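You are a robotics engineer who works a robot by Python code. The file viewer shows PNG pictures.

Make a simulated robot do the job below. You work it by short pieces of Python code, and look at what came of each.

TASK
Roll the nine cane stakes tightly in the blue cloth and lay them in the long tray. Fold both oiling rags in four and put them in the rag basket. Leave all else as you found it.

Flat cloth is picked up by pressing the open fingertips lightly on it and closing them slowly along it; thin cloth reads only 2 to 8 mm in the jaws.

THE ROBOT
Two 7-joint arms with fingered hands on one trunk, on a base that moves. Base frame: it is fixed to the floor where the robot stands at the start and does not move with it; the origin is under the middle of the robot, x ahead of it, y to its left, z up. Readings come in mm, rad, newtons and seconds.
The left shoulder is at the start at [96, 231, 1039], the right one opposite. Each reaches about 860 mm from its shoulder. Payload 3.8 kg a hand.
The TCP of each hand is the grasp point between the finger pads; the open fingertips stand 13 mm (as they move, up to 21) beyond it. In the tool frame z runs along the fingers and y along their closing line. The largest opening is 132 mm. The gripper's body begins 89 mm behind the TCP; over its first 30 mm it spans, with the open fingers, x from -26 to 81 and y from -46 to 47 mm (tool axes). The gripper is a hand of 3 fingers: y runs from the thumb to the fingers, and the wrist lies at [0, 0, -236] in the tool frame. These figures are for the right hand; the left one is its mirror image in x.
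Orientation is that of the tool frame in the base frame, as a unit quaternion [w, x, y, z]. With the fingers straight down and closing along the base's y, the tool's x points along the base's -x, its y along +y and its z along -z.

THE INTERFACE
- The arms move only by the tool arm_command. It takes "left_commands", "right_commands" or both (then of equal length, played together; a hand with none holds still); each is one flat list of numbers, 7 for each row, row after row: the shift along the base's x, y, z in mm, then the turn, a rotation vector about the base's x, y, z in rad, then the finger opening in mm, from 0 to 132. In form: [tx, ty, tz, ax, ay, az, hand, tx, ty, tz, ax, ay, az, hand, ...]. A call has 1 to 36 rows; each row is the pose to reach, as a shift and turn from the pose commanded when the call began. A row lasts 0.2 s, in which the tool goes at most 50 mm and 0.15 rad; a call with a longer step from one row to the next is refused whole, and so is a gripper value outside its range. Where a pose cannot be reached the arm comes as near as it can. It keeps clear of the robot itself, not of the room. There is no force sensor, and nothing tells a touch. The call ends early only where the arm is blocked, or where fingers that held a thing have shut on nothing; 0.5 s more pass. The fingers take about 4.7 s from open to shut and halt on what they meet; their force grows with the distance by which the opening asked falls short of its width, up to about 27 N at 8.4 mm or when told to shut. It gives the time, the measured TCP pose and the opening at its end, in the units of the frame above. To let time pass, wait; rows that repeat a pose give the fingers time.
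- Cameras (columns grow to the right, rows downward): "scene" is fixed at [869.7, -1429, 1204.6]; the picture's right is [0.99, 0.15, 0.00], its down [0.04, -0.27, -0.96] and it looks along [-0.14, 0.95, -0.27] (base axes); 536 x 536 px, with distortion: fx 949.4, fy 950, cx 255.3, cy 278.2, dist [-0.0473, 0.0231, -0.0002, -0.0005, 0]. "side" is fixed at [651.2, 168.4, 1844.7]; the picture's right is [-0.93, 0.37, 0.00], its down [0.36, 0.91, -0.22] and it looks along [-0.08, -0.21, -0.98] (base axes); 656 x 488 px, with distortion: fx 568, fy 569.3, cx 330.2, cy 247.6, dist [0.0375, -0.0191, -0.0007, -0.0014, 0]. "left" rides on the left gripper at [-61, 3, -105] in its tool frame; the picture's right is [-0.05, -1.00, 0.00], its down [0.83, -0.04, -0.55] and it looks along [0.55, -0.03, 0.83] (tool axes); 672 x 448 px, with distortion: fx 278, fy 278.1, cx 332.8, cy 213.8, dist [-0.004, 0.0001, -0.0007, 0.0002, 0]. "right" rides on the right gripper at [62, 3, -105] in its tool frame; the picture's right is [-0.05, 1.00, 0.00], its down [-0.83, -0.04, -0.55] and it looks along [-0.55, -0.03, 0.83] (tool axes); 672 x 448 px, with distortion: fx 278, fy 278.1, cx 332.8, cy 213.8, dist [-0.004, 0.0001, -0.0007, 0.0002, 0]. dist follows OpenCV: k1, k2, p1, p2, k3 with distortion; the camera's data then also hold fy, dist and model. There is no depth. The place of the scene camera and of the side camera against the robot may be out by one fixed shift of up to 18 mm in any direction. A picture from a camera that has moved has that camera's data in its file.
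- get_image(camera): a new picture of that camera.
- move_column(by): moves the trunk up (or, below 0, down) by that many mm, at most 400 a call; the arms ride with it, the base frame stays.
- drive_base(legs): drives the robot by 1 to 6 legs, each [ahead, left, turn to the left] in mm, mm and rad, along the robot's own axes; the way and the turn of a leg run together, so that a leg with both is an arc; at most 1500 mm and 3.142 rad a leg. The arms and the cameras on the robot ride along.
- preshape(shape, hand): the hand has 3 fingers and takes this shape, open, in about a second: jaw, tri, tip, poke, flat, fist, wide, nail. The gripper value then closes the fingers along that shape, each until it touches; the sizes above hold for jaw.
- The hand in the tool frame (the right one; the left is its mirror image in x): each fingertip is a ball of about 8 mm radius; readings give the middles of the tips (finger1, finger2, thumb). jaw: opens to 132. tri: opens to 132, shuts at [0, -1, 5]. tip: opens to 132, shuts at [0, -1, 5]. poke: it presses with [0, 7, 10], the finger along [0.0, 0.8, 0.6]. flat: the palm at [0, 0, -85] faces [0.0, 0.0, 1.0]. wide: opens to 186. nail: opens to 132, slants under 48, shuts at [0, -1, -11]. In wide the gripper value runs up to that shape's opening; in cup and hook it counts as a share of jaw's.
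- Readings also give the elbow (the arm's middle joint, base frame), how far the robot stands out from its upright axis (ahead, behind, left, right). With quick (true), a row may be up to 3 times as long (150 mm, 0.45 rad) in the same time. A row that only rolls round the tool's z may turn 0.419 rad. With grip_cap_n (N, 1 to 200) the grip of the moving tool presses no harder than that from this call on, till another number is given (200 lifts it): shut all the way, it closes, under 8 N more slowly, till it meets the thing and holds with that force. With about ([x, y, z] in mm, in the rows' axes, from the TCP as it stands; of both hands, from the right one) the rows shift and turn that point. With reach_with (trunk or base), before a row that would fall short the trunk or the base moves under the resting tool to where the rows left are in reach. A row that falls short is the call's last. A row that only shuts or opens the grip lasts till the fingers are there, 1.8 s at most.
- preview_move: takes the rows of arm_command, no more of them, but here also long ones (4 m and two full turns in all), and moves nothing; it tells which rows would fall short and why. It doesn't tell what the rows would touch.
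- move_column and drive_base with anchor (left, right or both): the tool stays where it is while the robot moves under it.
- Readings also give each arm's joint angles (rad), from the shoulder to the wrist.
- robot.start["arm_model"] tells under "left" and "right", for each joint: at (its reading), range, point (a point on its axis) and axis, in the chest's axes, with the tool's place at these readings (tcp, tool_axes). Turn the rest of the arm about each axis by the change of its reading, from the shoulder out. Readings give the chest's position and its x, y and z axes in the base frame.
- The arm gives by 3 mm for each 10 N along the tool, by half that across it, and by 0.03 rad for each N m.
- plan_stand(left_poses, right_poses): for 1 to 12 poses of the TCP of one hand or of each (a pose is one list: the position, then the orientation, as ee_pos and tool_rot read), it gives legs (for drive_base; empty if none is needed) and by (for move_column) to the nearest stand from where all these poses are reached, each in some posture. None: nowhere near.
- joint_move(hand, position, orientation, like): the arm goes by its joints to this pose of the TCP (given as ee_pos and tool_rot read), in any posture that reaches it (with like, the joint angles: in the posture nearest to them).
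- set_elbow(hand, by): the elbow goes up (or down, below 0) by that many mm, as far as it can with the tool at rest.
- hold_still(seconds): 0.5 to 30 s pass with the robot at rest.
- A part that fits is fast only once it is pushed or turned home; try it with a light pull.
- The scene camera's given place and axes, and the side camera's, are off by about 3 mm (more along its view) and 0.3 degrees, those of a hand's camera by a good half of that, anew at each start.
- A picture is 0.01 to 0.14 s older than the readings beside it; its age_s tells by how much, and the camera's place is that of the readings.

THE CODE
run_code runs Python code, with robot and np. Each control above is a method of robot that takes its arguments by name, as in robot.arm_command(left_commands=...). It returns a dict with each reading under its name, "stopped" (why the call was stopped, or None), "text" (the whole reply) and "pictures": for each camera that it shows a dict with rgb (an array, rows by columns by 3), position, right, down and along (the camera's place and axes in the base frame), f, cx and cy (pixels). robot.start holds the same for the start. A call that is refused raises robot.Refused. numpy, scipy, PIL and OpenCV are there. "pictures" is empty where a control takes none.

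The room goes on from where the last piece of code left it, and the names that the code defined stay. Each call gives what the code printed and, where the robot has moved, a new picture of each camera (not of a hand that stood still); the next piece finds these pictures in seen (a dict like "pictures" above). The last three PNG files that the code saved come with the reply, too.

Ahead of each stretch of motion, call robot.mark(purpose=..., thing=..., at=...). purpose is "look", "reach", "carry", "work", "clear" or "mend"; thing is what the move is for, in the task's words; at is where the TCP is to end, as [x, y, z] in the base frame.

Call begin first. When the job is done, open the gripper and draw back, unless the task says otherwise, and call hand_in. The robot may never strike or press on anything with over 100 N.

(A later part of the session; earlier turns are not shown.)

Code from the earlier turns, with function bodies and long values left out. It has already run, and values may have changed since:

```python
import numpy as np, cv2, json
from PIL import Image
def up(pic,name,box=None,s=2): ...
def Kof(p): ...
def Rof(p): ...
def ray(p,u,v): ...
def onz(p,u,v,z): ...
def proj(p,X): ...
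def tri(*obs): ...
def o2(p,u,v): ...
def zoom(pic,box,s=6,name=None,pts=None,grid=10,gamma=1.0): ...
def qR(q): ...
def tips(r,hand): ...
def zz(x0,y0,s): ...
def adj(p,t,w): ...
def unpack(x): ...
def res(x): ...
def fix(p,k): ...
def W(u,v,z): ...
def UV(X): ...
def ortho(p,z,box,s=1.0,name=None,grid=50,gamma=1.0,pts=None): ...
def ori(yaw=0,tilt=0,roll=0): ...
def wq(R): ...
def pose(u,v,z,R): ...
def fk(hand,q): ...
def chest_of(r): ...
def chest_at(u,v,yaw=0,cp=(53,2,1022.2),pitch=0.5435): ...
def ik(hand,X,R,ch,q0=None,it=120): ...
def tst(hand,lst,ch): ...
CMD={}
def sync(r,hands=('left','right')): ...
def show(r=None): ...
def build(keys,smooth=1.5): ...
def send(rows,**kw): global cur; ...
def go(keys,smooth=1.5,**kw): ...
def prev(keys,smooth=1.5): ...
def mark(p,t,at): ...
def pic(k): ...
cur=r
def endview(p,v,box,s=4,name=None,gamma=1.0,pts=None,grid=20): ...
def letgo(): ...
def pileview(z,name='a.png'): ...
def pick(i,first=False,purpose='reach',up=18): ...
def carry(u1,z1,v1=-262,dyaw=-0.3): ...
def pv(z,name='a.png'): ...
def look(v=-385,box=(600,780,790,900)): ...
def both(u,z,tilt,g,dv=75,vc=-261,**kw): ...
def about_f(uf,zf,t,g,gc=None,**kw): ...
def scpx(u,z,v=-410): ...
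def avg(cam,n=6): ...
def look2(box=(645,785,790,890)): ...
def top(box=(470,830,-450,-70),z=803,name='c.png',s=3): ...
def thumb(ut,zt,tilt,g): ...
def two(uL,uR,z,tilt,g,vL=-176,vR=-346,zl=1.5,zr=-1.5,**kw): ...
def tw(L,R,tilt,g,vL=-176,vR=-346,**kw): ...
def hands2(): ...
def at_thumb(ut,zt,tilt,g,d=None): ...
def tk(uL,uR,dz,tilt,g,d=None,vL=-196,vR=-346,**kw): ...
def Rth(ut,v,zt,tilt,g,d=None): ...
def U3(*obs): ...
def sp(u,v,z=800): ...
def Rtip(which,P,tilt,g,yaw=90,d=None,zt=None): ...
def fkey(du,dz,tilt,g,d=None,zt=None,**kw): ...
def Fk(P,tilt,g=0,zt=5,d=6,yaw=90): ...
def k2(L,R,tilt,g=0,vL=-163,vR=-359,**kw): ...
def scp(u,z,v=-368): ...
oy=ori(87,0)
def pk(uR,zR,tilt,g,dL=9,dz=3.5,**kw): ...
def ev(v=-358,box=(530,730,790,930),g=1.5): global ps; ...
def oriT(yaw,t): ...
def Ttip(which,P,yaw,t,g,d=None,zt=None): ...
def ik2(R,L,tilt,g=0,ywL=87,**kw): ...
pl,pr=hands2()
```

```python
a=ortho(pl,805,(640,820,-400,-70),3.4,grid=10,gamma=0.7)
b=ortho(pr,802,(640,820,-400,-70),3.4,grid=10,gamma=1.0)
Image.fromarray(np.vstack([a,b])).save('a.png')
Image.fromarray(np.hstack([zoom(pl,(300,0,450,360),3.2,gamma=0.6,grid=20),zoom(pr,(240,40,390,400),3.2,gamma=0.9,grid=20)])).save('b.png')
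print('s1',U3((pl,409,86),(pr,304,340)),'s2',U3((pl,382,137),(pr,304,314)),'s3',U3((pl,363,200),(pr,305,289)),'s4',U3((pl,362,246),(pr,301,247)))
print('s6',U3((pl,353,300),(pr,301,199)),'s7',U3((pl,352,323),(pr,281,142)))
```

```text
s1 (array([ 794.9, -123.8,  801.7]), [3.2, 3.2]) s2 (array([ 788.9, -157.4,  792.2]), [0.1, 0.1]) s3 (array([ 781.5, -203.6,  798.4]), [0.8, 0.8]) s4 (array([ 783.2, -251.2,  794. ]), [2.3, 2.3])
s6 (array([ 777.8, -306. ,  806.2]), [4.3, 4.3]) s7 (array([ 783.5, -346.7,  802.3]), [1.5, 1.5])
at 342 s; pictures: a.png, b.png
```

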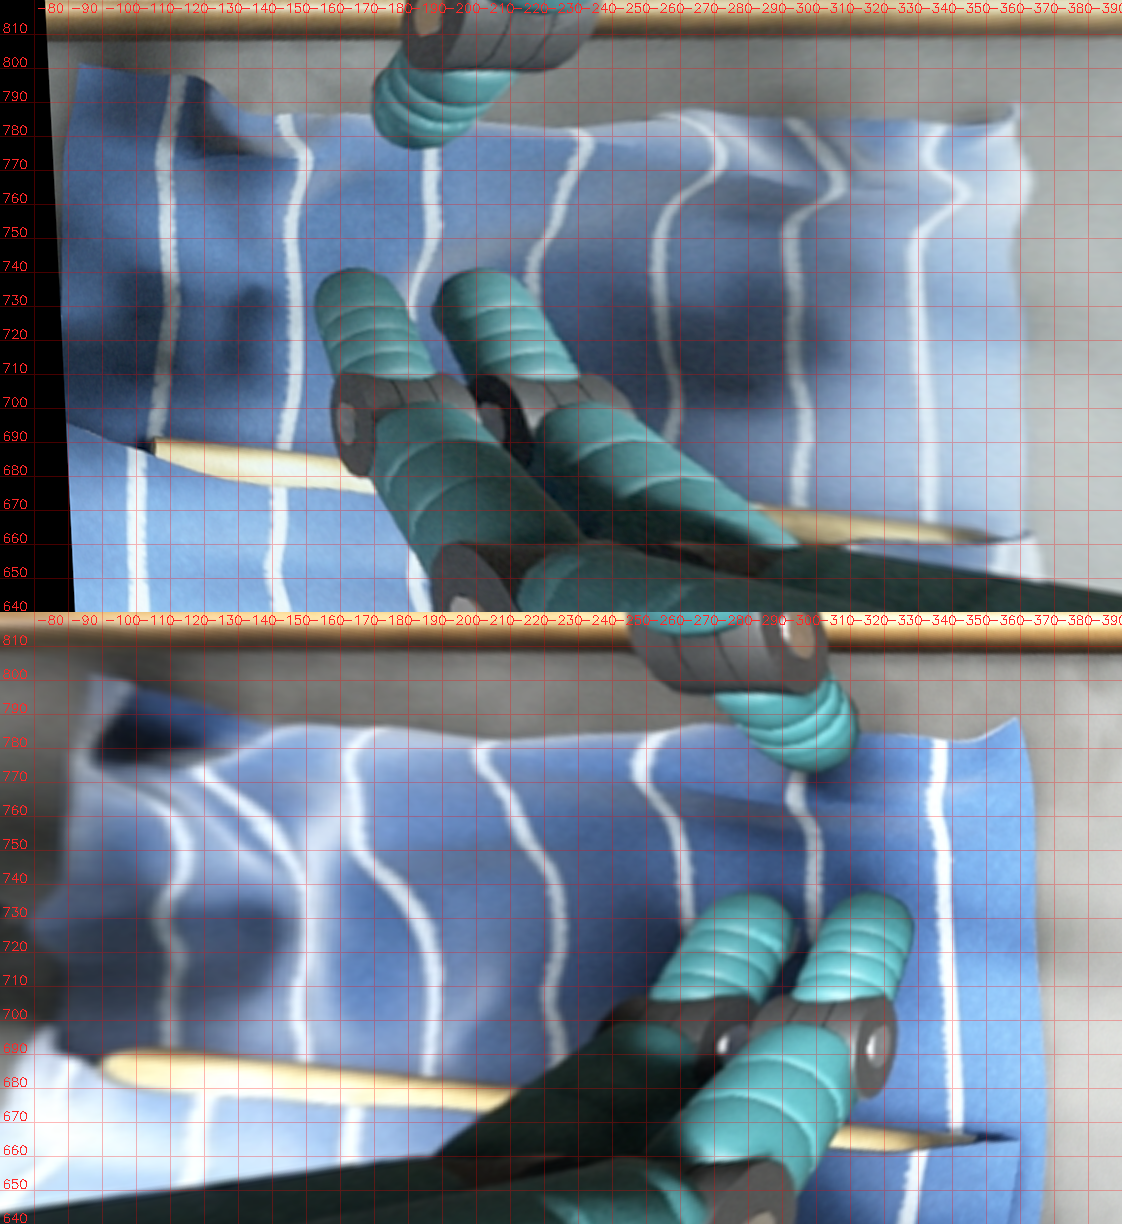

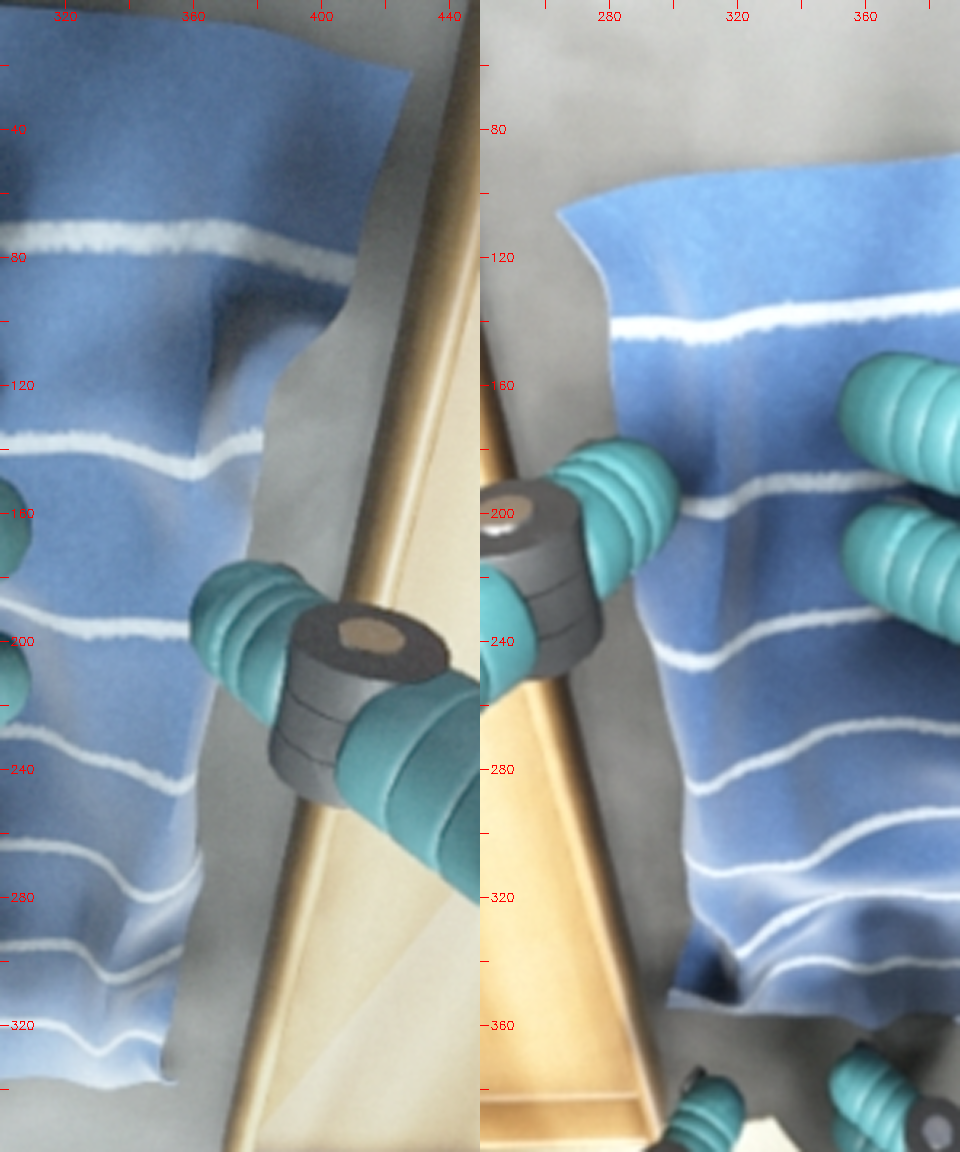

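```python
mark('reach','blue cloth',(765,-245,814))
zL=809.5;zR=804.6
r=go([dict(L=Rth(781,-153,834,5,13),R=Rth(779.5,-336,829,4.5,15),v=22),
      dict(L=Rth(781,-153,zL,5,13),R=Rth(779.5,-336,zR,4.5,15),v=8),dict(L=Rth(781,-153,zL,5,13),n=0.7)])
for h in('left','right'): print(np.array([UV(t) for t in tips(cur,h)]).round(1))
pl,pr=hands2()
```

```text
[[ 751.2 -141.7  813.2]
 [ 751.7 -165.5  813. ]
 [ 779.6 -153.5  812.2]]
[[ 748.1 -347.2  806.3]
 [ 746.4 -323.8  807.5]
 [ 778.6 -336.1  805.6]]
at 344 s; pictures: scene, right, left, side, b.png
```

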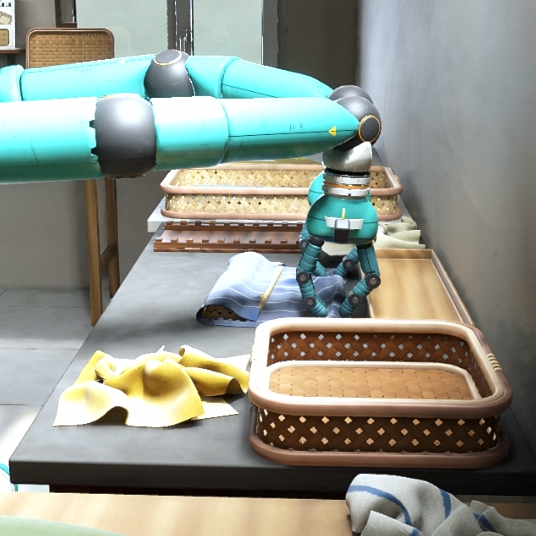

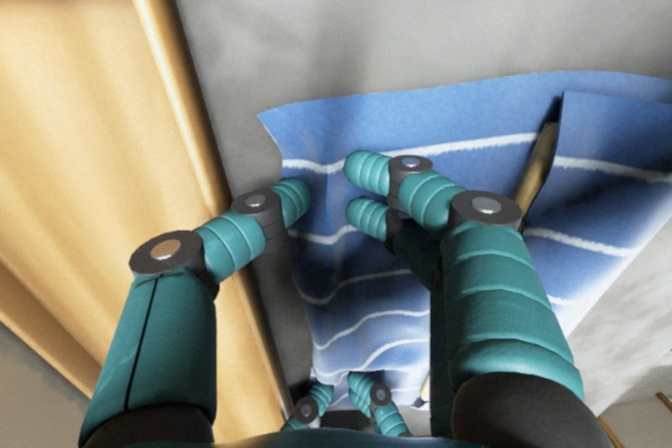

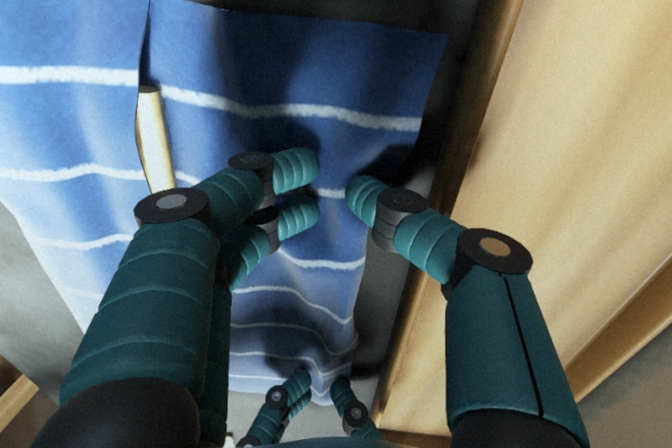

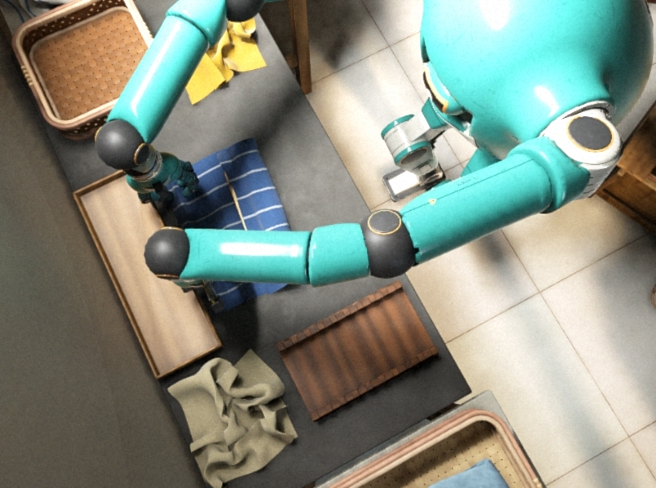

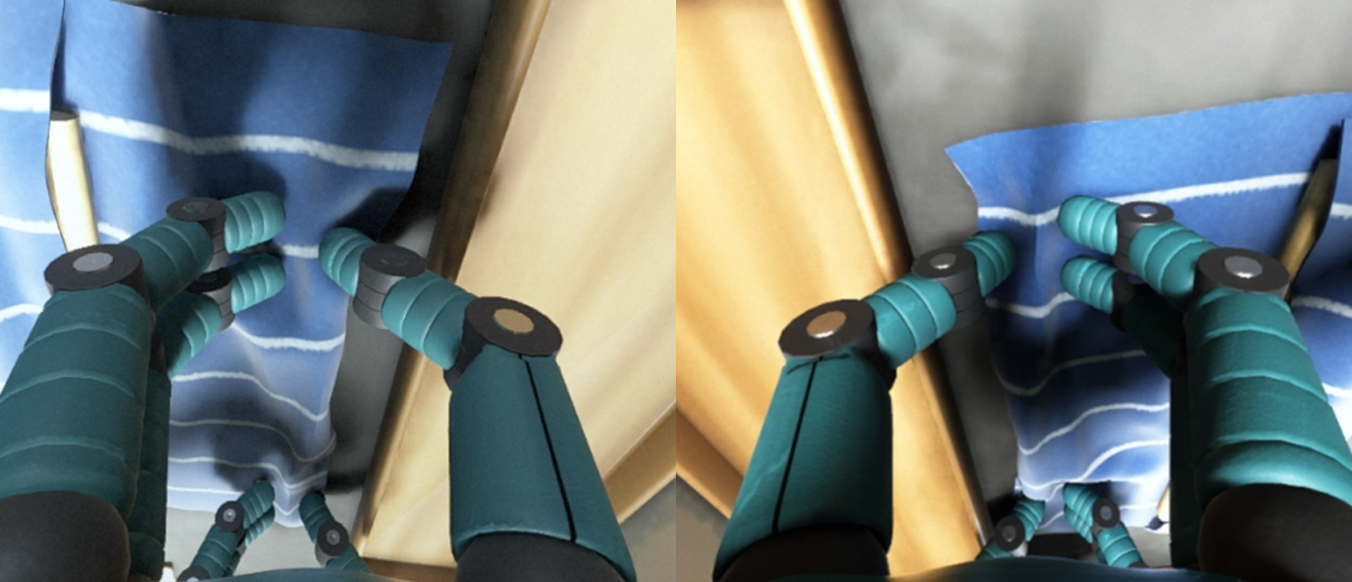

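```python
mark('work','blue cloth',(688,-245,905))
r=go([dict(L=Rth(764,-153,zL,4,0,7),R=Rth(761,-336,zR,4,0,7),n=4),dict(L=Rth(764,-153,zL,4,0,7),n=2.5)],grip_cap_n=16)
print(cur['left_fingertips'],cur['right_fingertips'])
def ok2(L,R,tilt,g=0,yaw=86,vL=-153,vR=-336,**kw): return dict(L=((L[0],vL,L[1]),ori(yaw,tilt),g),R=((R[0],vR,R[1]),ori(yaw,tilt),g),**kw)
r=go([ok2((755,830),(752,826),3,yaw=90,v=9),ok2((735,865),(728,872),0,yaw=88,v=18),ok2((708,888),(692,900),0,v=16),ok2((694,901),(676,913),0,v=7)])
show();pl,pr=hands2();ev(-360,(560,760,790,940),1.0)
```

```text
[[-12.2, 7.5, 3.7], [12.0, 7.3, 2.9], [-0.1, -5.5, 1.5]] [[12.6, 5.6, 6.5], [-12.2, 4.8, 5.4], [-0.1, -7.9, 3.4]]
left uvz [ 694.8 -154.   901.2] w 2.9 zax [ 0.  0. -1.] yax [-1.    0.07 -0.  ] tips [[-12.0, 2.1, 1.7], [12.0, 7.3, 2.9], [-0.1, -4.3, 1.0]] q [ 2.51  0.86 -1.84  1.34 -1.06  1.41  0.8 ] elb [ 485.   56. 1171.]
right uvz [ 675.  -335.8  912.6] w 0.0 zax [-0.01  0.   -1.  ] yax [-1.    0.06  0.01] tips [[12.1, 4.8, 5.3], [-12.2, 4.8, 5.4], [-0.1, -6.3, 3.1]] q [ 2.27  0.89 -1.38  1.41  1.82 -1.66 -2.04] elb [ 502. -576. 1117.]
t 349.4 stopped None
at 350 s; pictures: scene, right, left, side, b.png, a.png
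```

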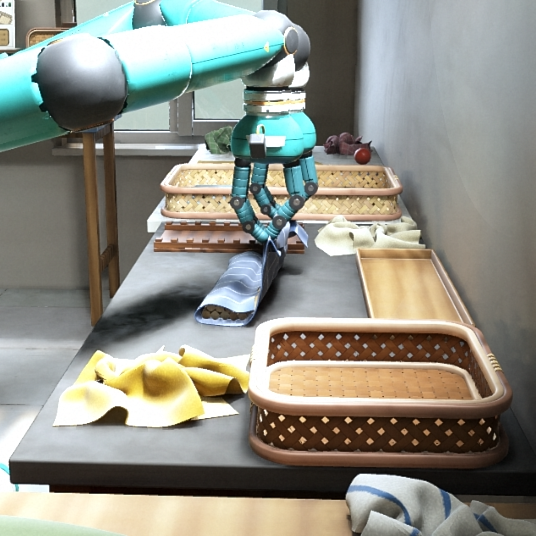

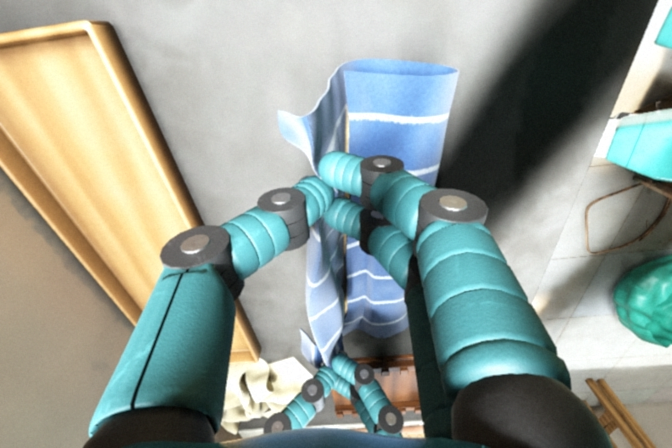

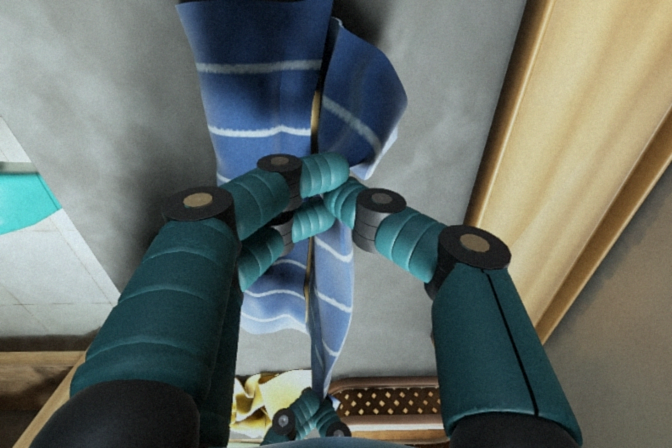

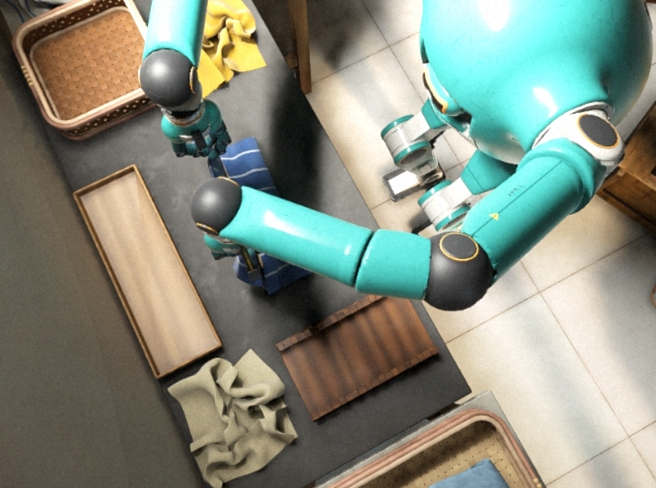

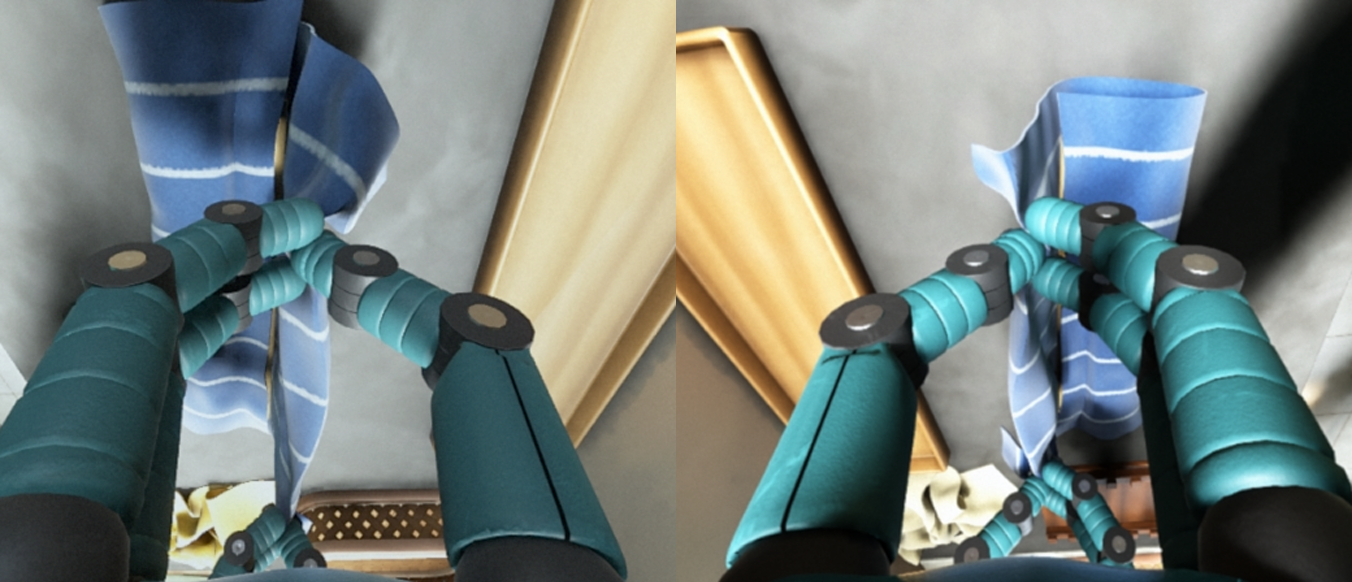

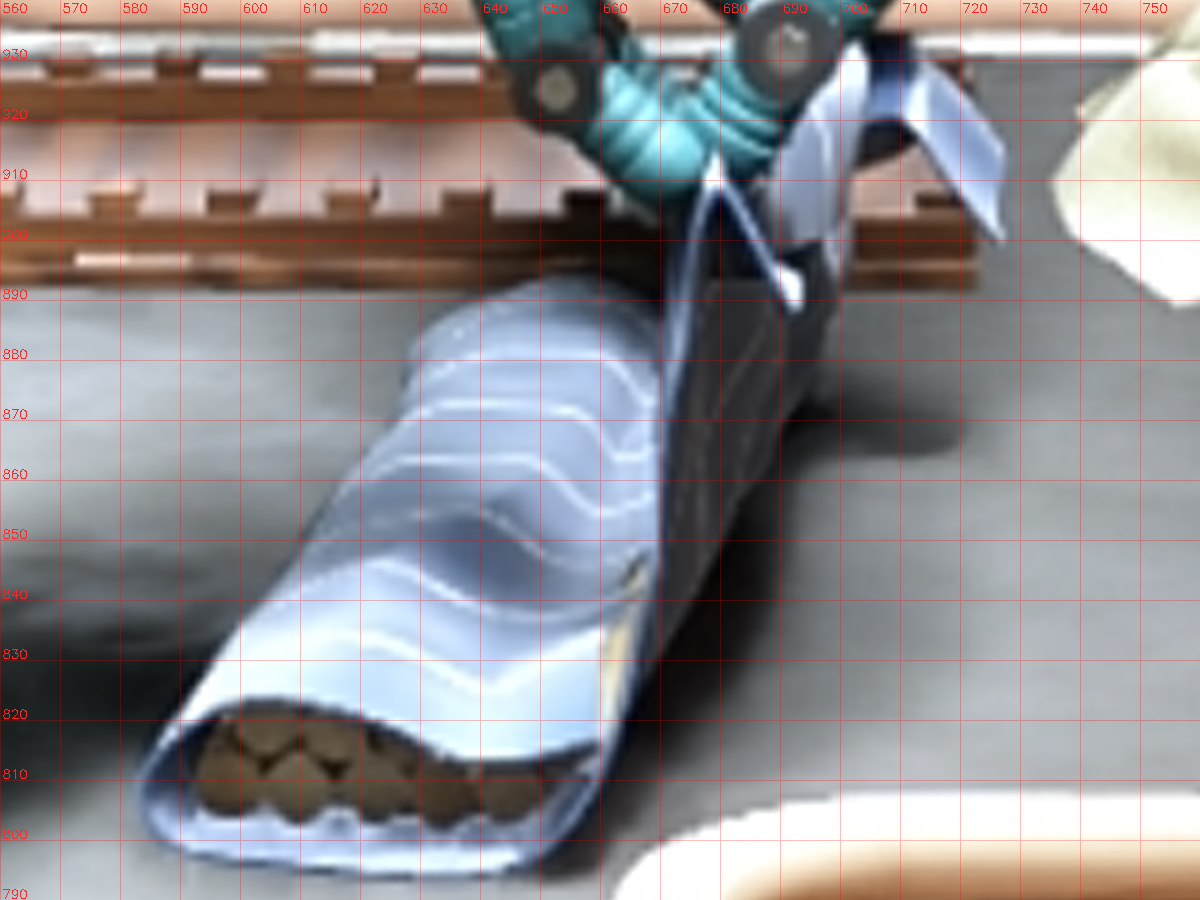

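```python
mark('work','blue cloth',(590,-238,824))
def ok3(L,R,tilt,g=0,yaw=83,**kw):
    return ok2(L,R,tilt,g,yaw,vL=-153+0.1*(694-L[0]),vR=-336+0.1*(676-R[0]),**kw)
r=go([ok3((670,897),(650,911),-2,v=12),ok3((634,885),(605,896),-8,v=16),ok3((612,862),(578,866),-14,v=16),ok3((606,847),(570,843),-18,v=10),ok3((604,832),(575,821),-20,v=8)])
show();pl,pr=hands2();ev(-355,(530,730,790,920),1.2)
top((520,760,-420,-40),815,s=3)
```

```text
left uvz [ 604.1 -144.7  831.5] w 0.7 zax [ 0.34  0.   -0.94] yax [-0.93  0.12 -0.34] tips [[-11.6, 0.4, 2.0], [12.1, 6.0, 4.0], [-0.1, -4.3, 1.0]] q [ 2.61  1.04 -2.03  2.15 -1.66  1.03  1.5 ] elb [ 453.  109. 1195.]
right uvz [ 574.4 -325.4  821.1] w 0.0 zax [ 0.34  0.   -0.94] yax [-0.93  0.12 -0.34] tips [[12.1, 4.8, 5.3], [-12.2, 4.8, 5.4], [0.0, -4.9, 3.5]] q [ 2.17  1.02 -1.49  2.21  1.33 -1.42 -1.31] elb [ 490. -620. 1096.]
t 353.1 stopped None
at 353 s; pictures: scene, right, left, side, b.png, a.png, c.png
```

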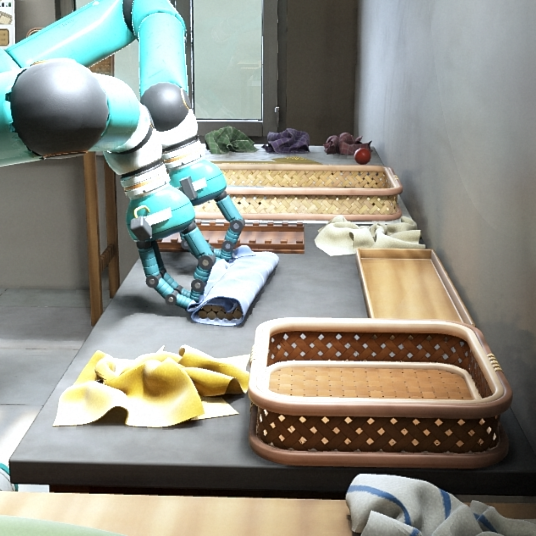

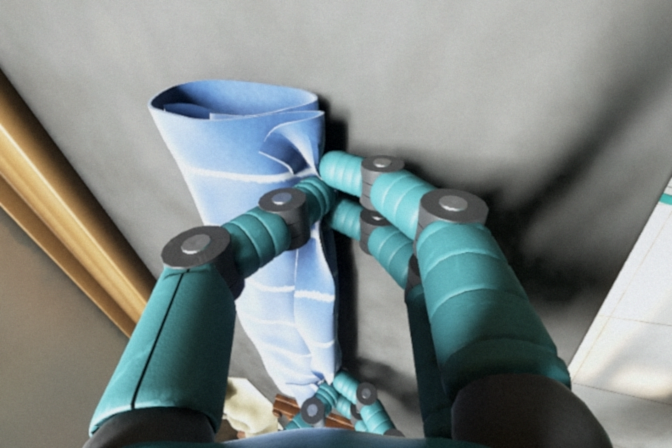

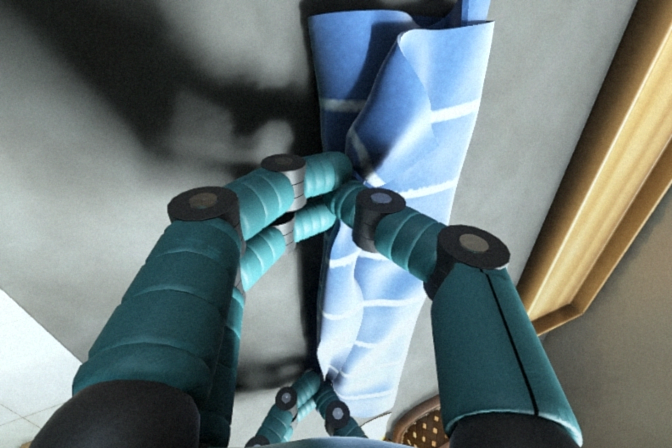

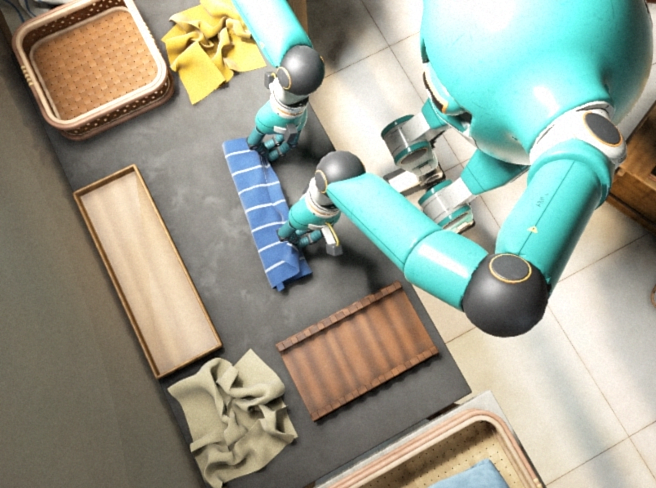

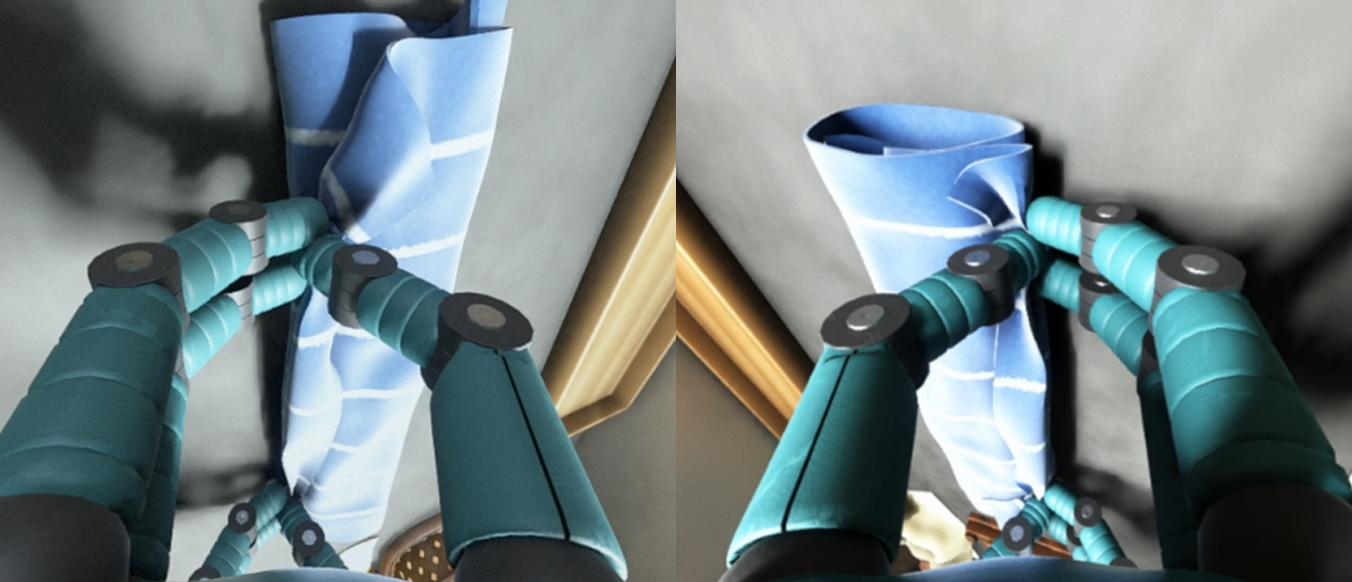

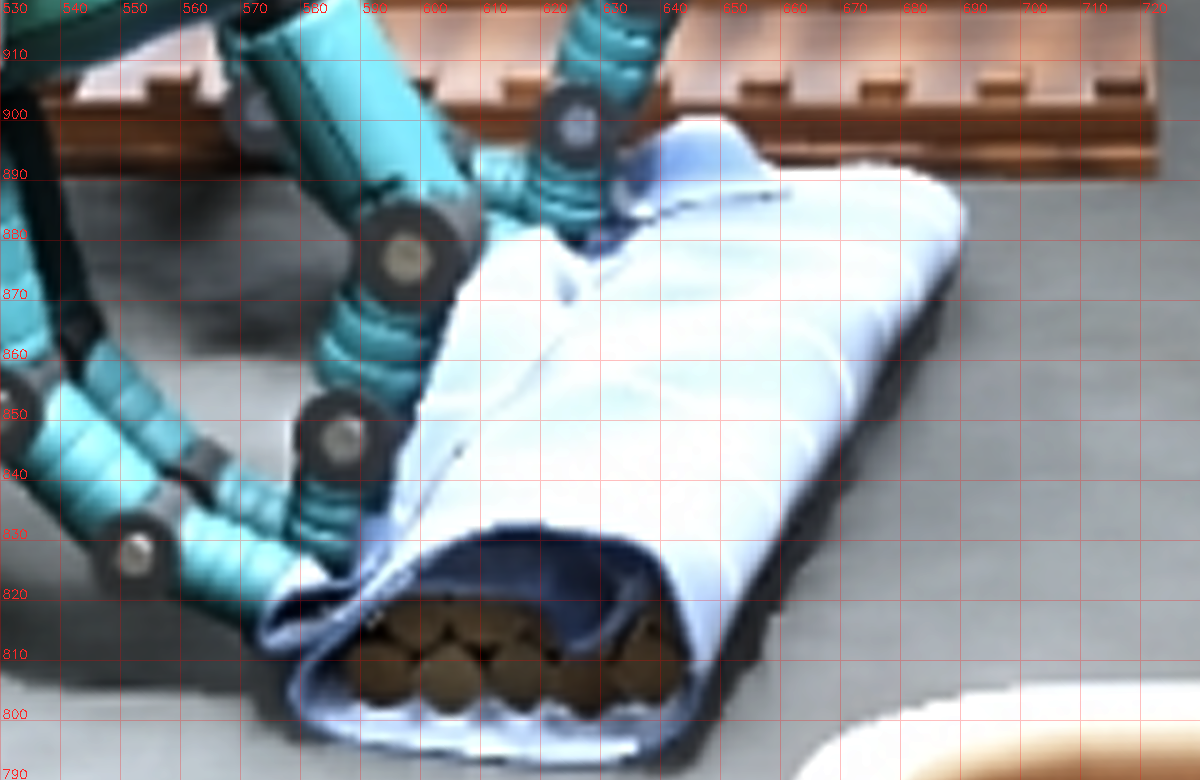

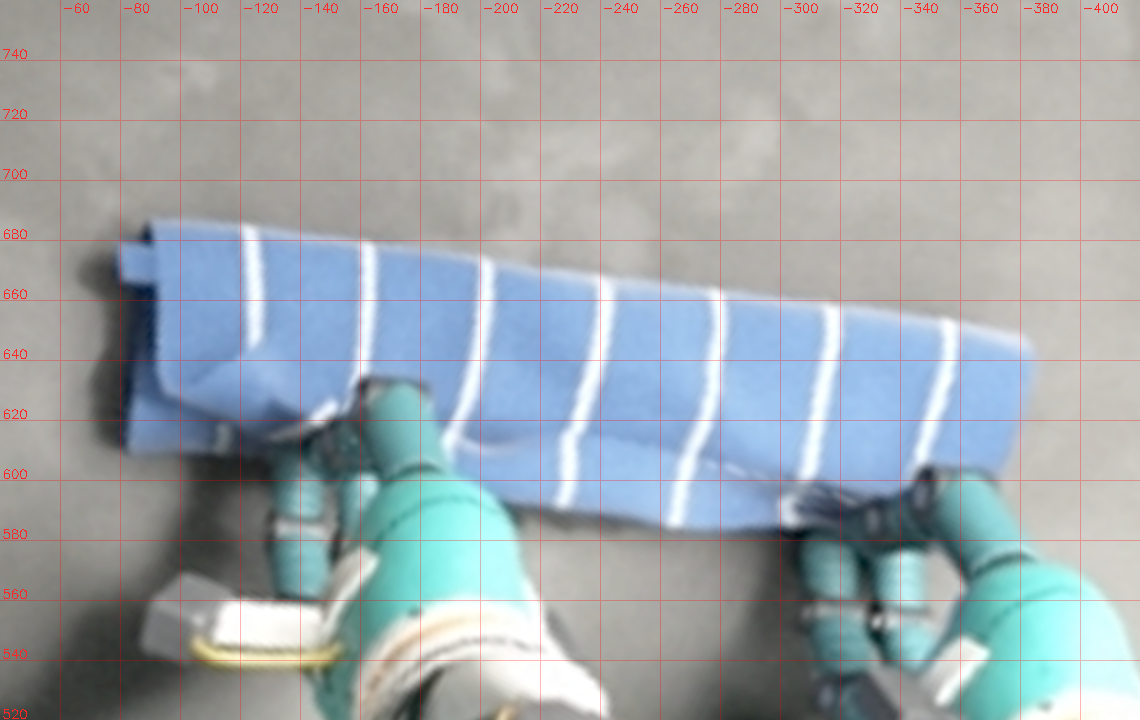

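```python
show()
pl,pr=hands2()
top((520,760,-420,-40),815,s=3)
ev(-365,(520,720,785,880),0.7)
```

```text
left uvz [ 604.1 -144.7  831.5] w 0.7 zax [ 0.34  0.   -0.94] yax [-0.93  0.12 -0.34] tips [[-11.6, 0.4, 2.0], [12.1, 6.0, 4.0], [-0.1, -4.3, 1.0]] q [ 2.61  1.04 -2.03  2.15 -1.66  1.03  1.5 ] elb [ 453.  109. 1195.]
right uvz [ 574.4 -325.4  821.1] w 0.0 zax [ 0.34  0.   -0.94] yax [-0.93  0.12 -0.34] tips [[12.1, 4.8, 5.3], [-12.2, 4.8, 5.4], [0.0, -4.9, 3.5]] q [ 2.17  1.02 -1.49  2.21  1.33 -1.42 -1.31] elb [ 490. -620. 1096.]
t 353.1 stopped None
at 353 s; pictures: b.png, c.png, a.png
```

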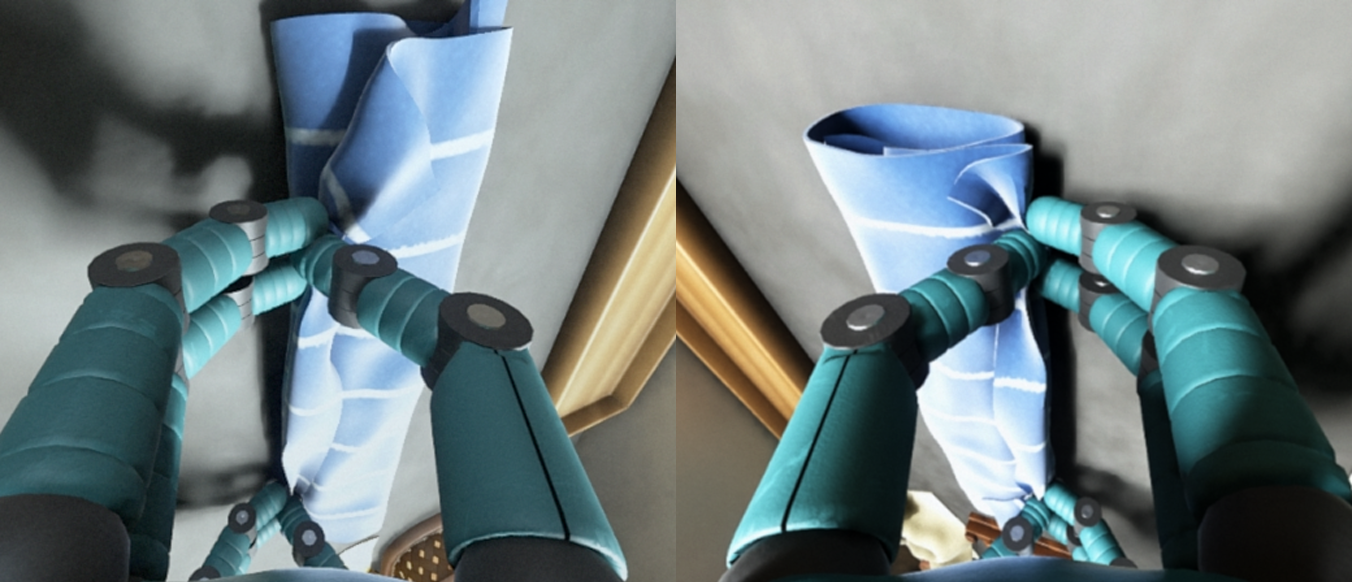

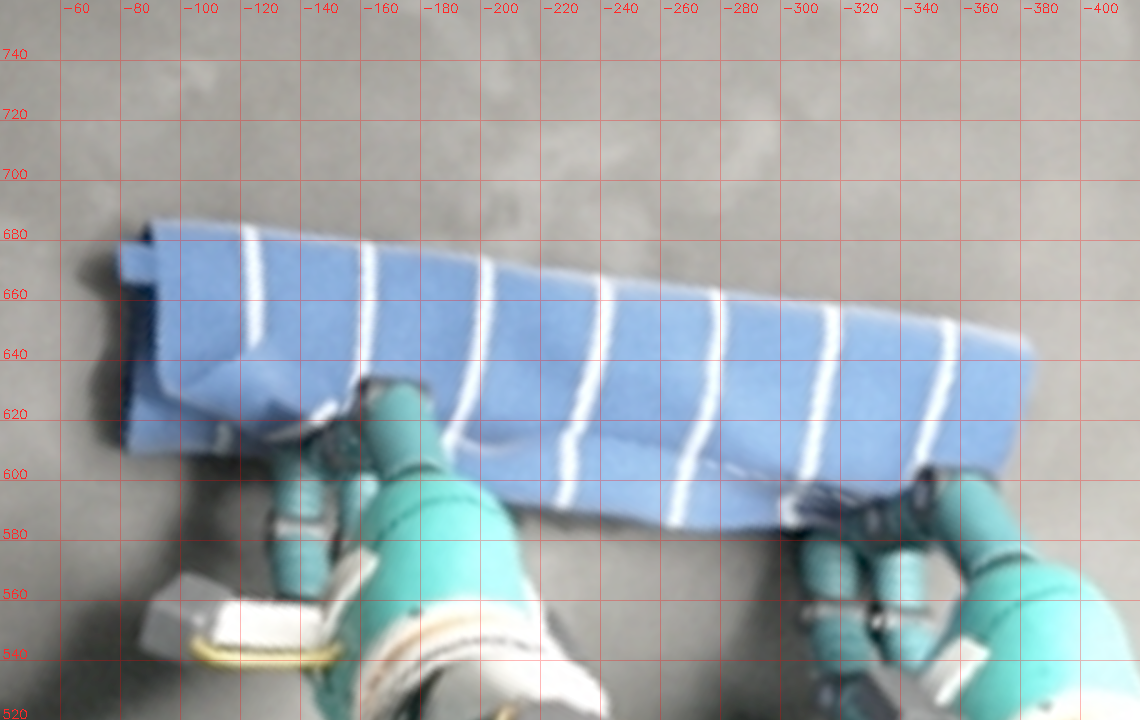

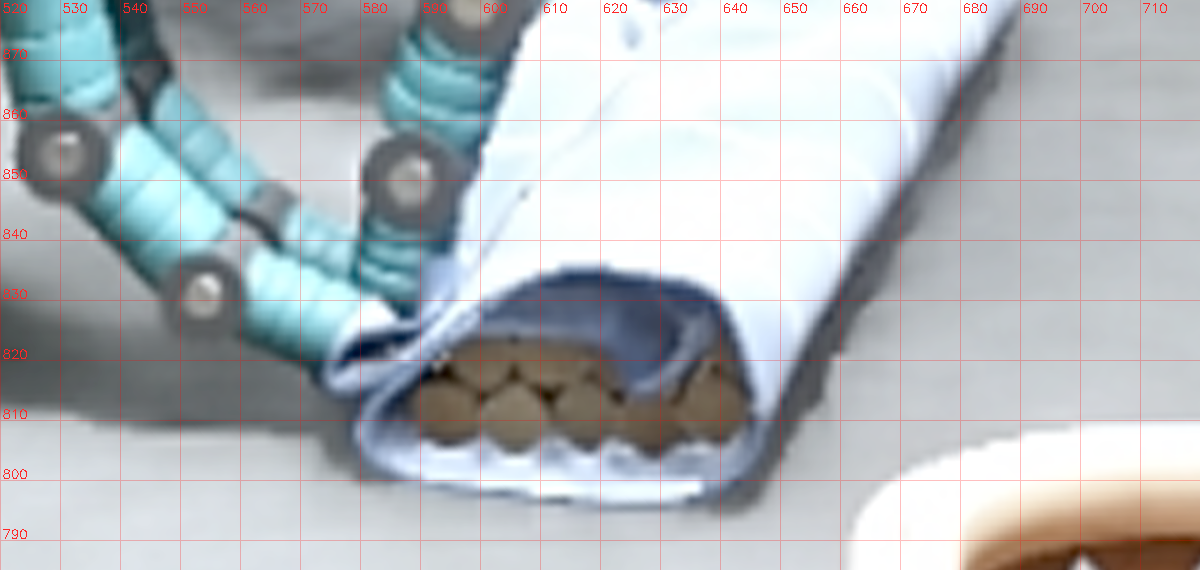

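```python
mark('clear','blue cloth',(575,-235,850))
L0=UV(CMD['left'][0]);R0=UV(CMD['right'][0]);print(L0,R0)
e=np.array([np.cos(np.radians(-7)),np.sin(np.radians(-7)),0])
def kk(du,dz,g,tilt=-20,**kw): return dict(L=(tuple(L0+e*du+[0,0,dz]),ori(83,tilt),g),R=(tuple(R0+e*du+[0,0,dz]),ori(83,tilt),g),**kw)
r=go([kk(-8,-1,16,n=4),kk(-18,4,24,-16,n=3),kk(-20,30,40,-8,n=4)])
show()
pl,pr=hands2()
top((520,760,-420,-40),815,s=3)
ev(-365,(520,720,785,880),1.6)
```

```text
[ 604. -144.  832.] [ 575.  -325.9  821. ]
left uvz [ 584.8 -142.3  862.2] w 39.6 zax [ 0.14 -0.   -0.99] yax [-0.98  0.12 -0.14] tips [[-11.5, 28.2, 4.7], [11.4, 28.8, 5.0], [-0.3, -28.9, 3.2]] q [ 2.61  1.08 -1.94  2.03 -1.31  1.14  1.22] elb [ 446.  118. 1200.]
right uvz [ 555.1 -323.1  851.2] w 40.3 zax [ 0.14  0.   -0.99] yax [-0.98  0.12 -0.14] tips [[11.8, 27.9, 5.1], [-12.4, 28.4, 5.5], [-0.1, -28.8, 4.5]] q [ 2.22  1.02 -1.43  2.09  1.64 -1.46 -1.46] elb [ 486. -619. 1112.]
t 356.3 stopped None
at 356 s; pictures: scene, right, left, side, b.png, c.png, a.png
```

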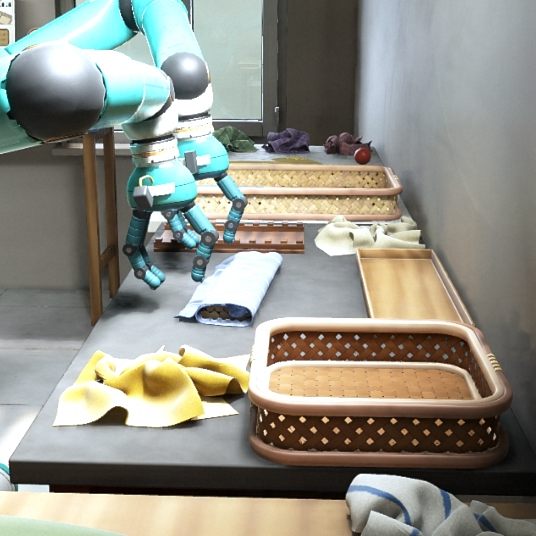

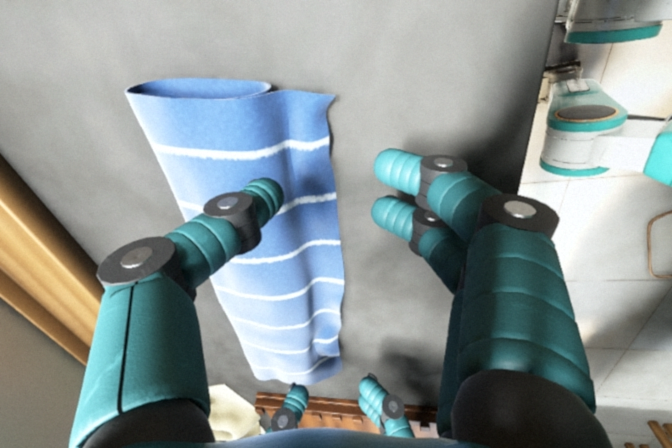

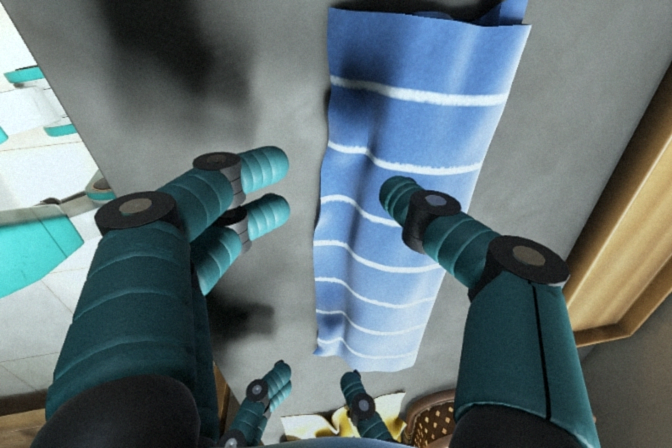

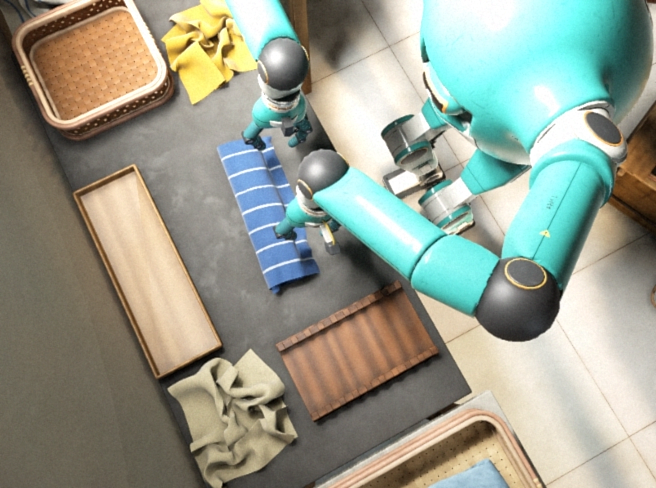

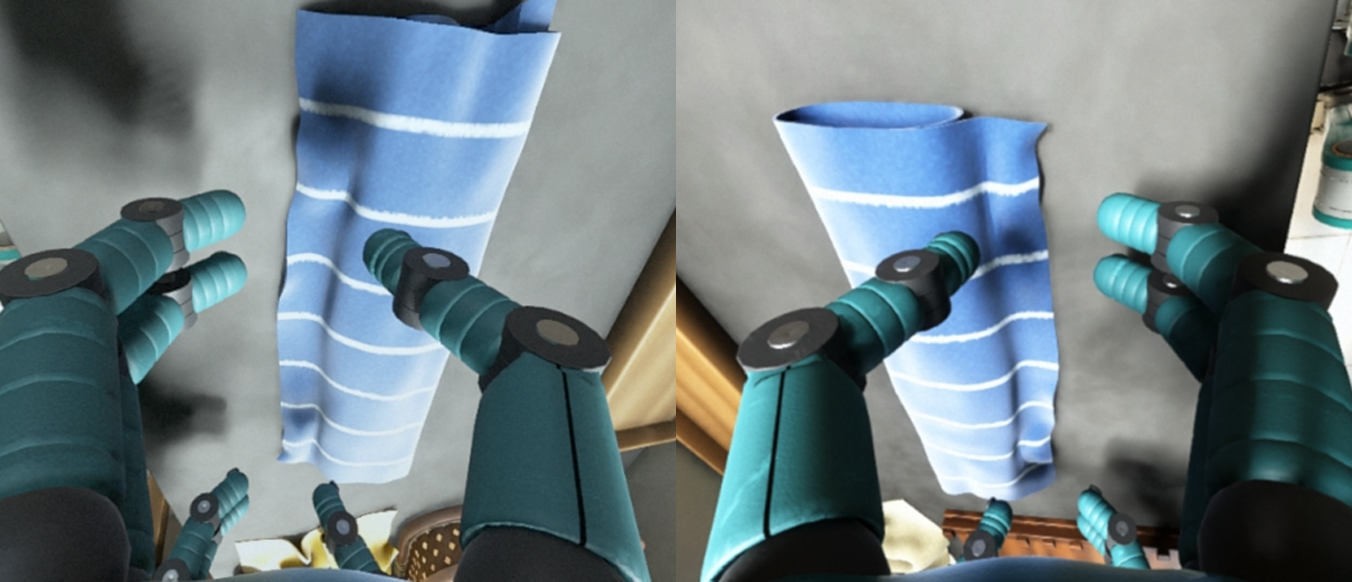

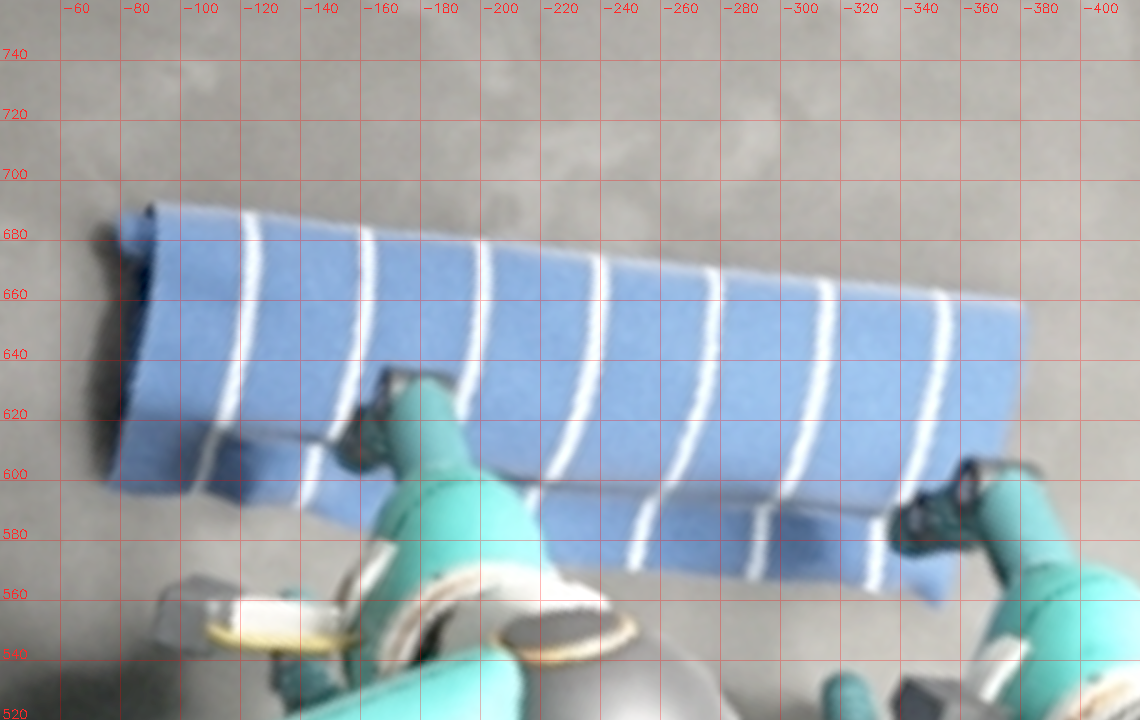

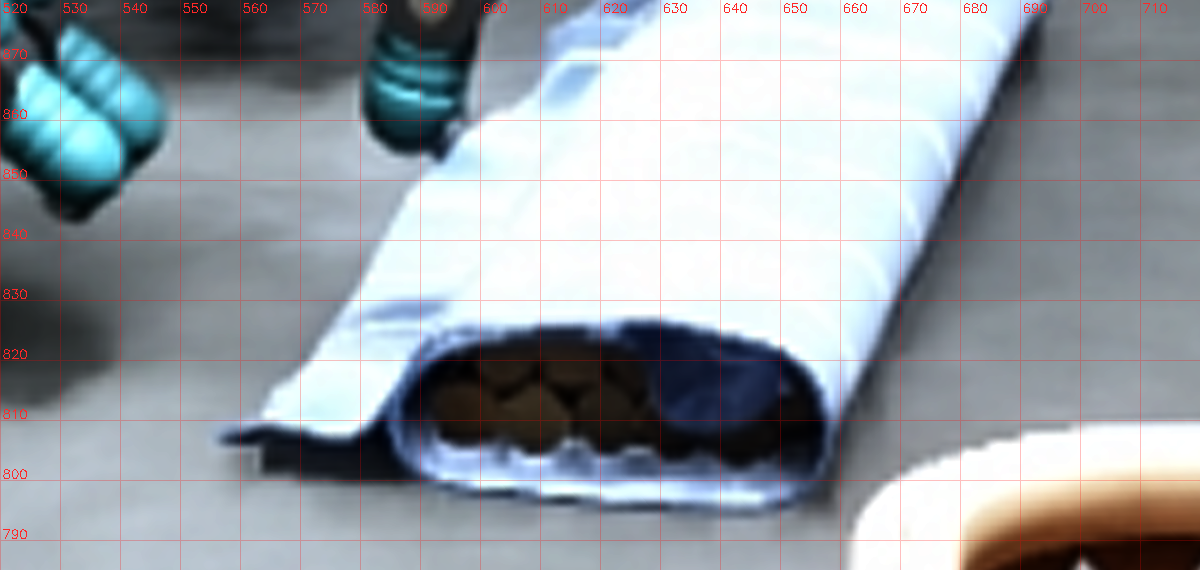

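```python
ortho(pl,812,(540,720,-260,-60),4,'a.png',grid=10,gamma=0.8)
ortho(pr,812,(540,720,-400,-200),4,'b.png',grid=10,gamma=1.2)
top((760,960,-460,0),812,s=2.6)
```

```text
at 356 s; pictures: a.png, b.png, c.png
```

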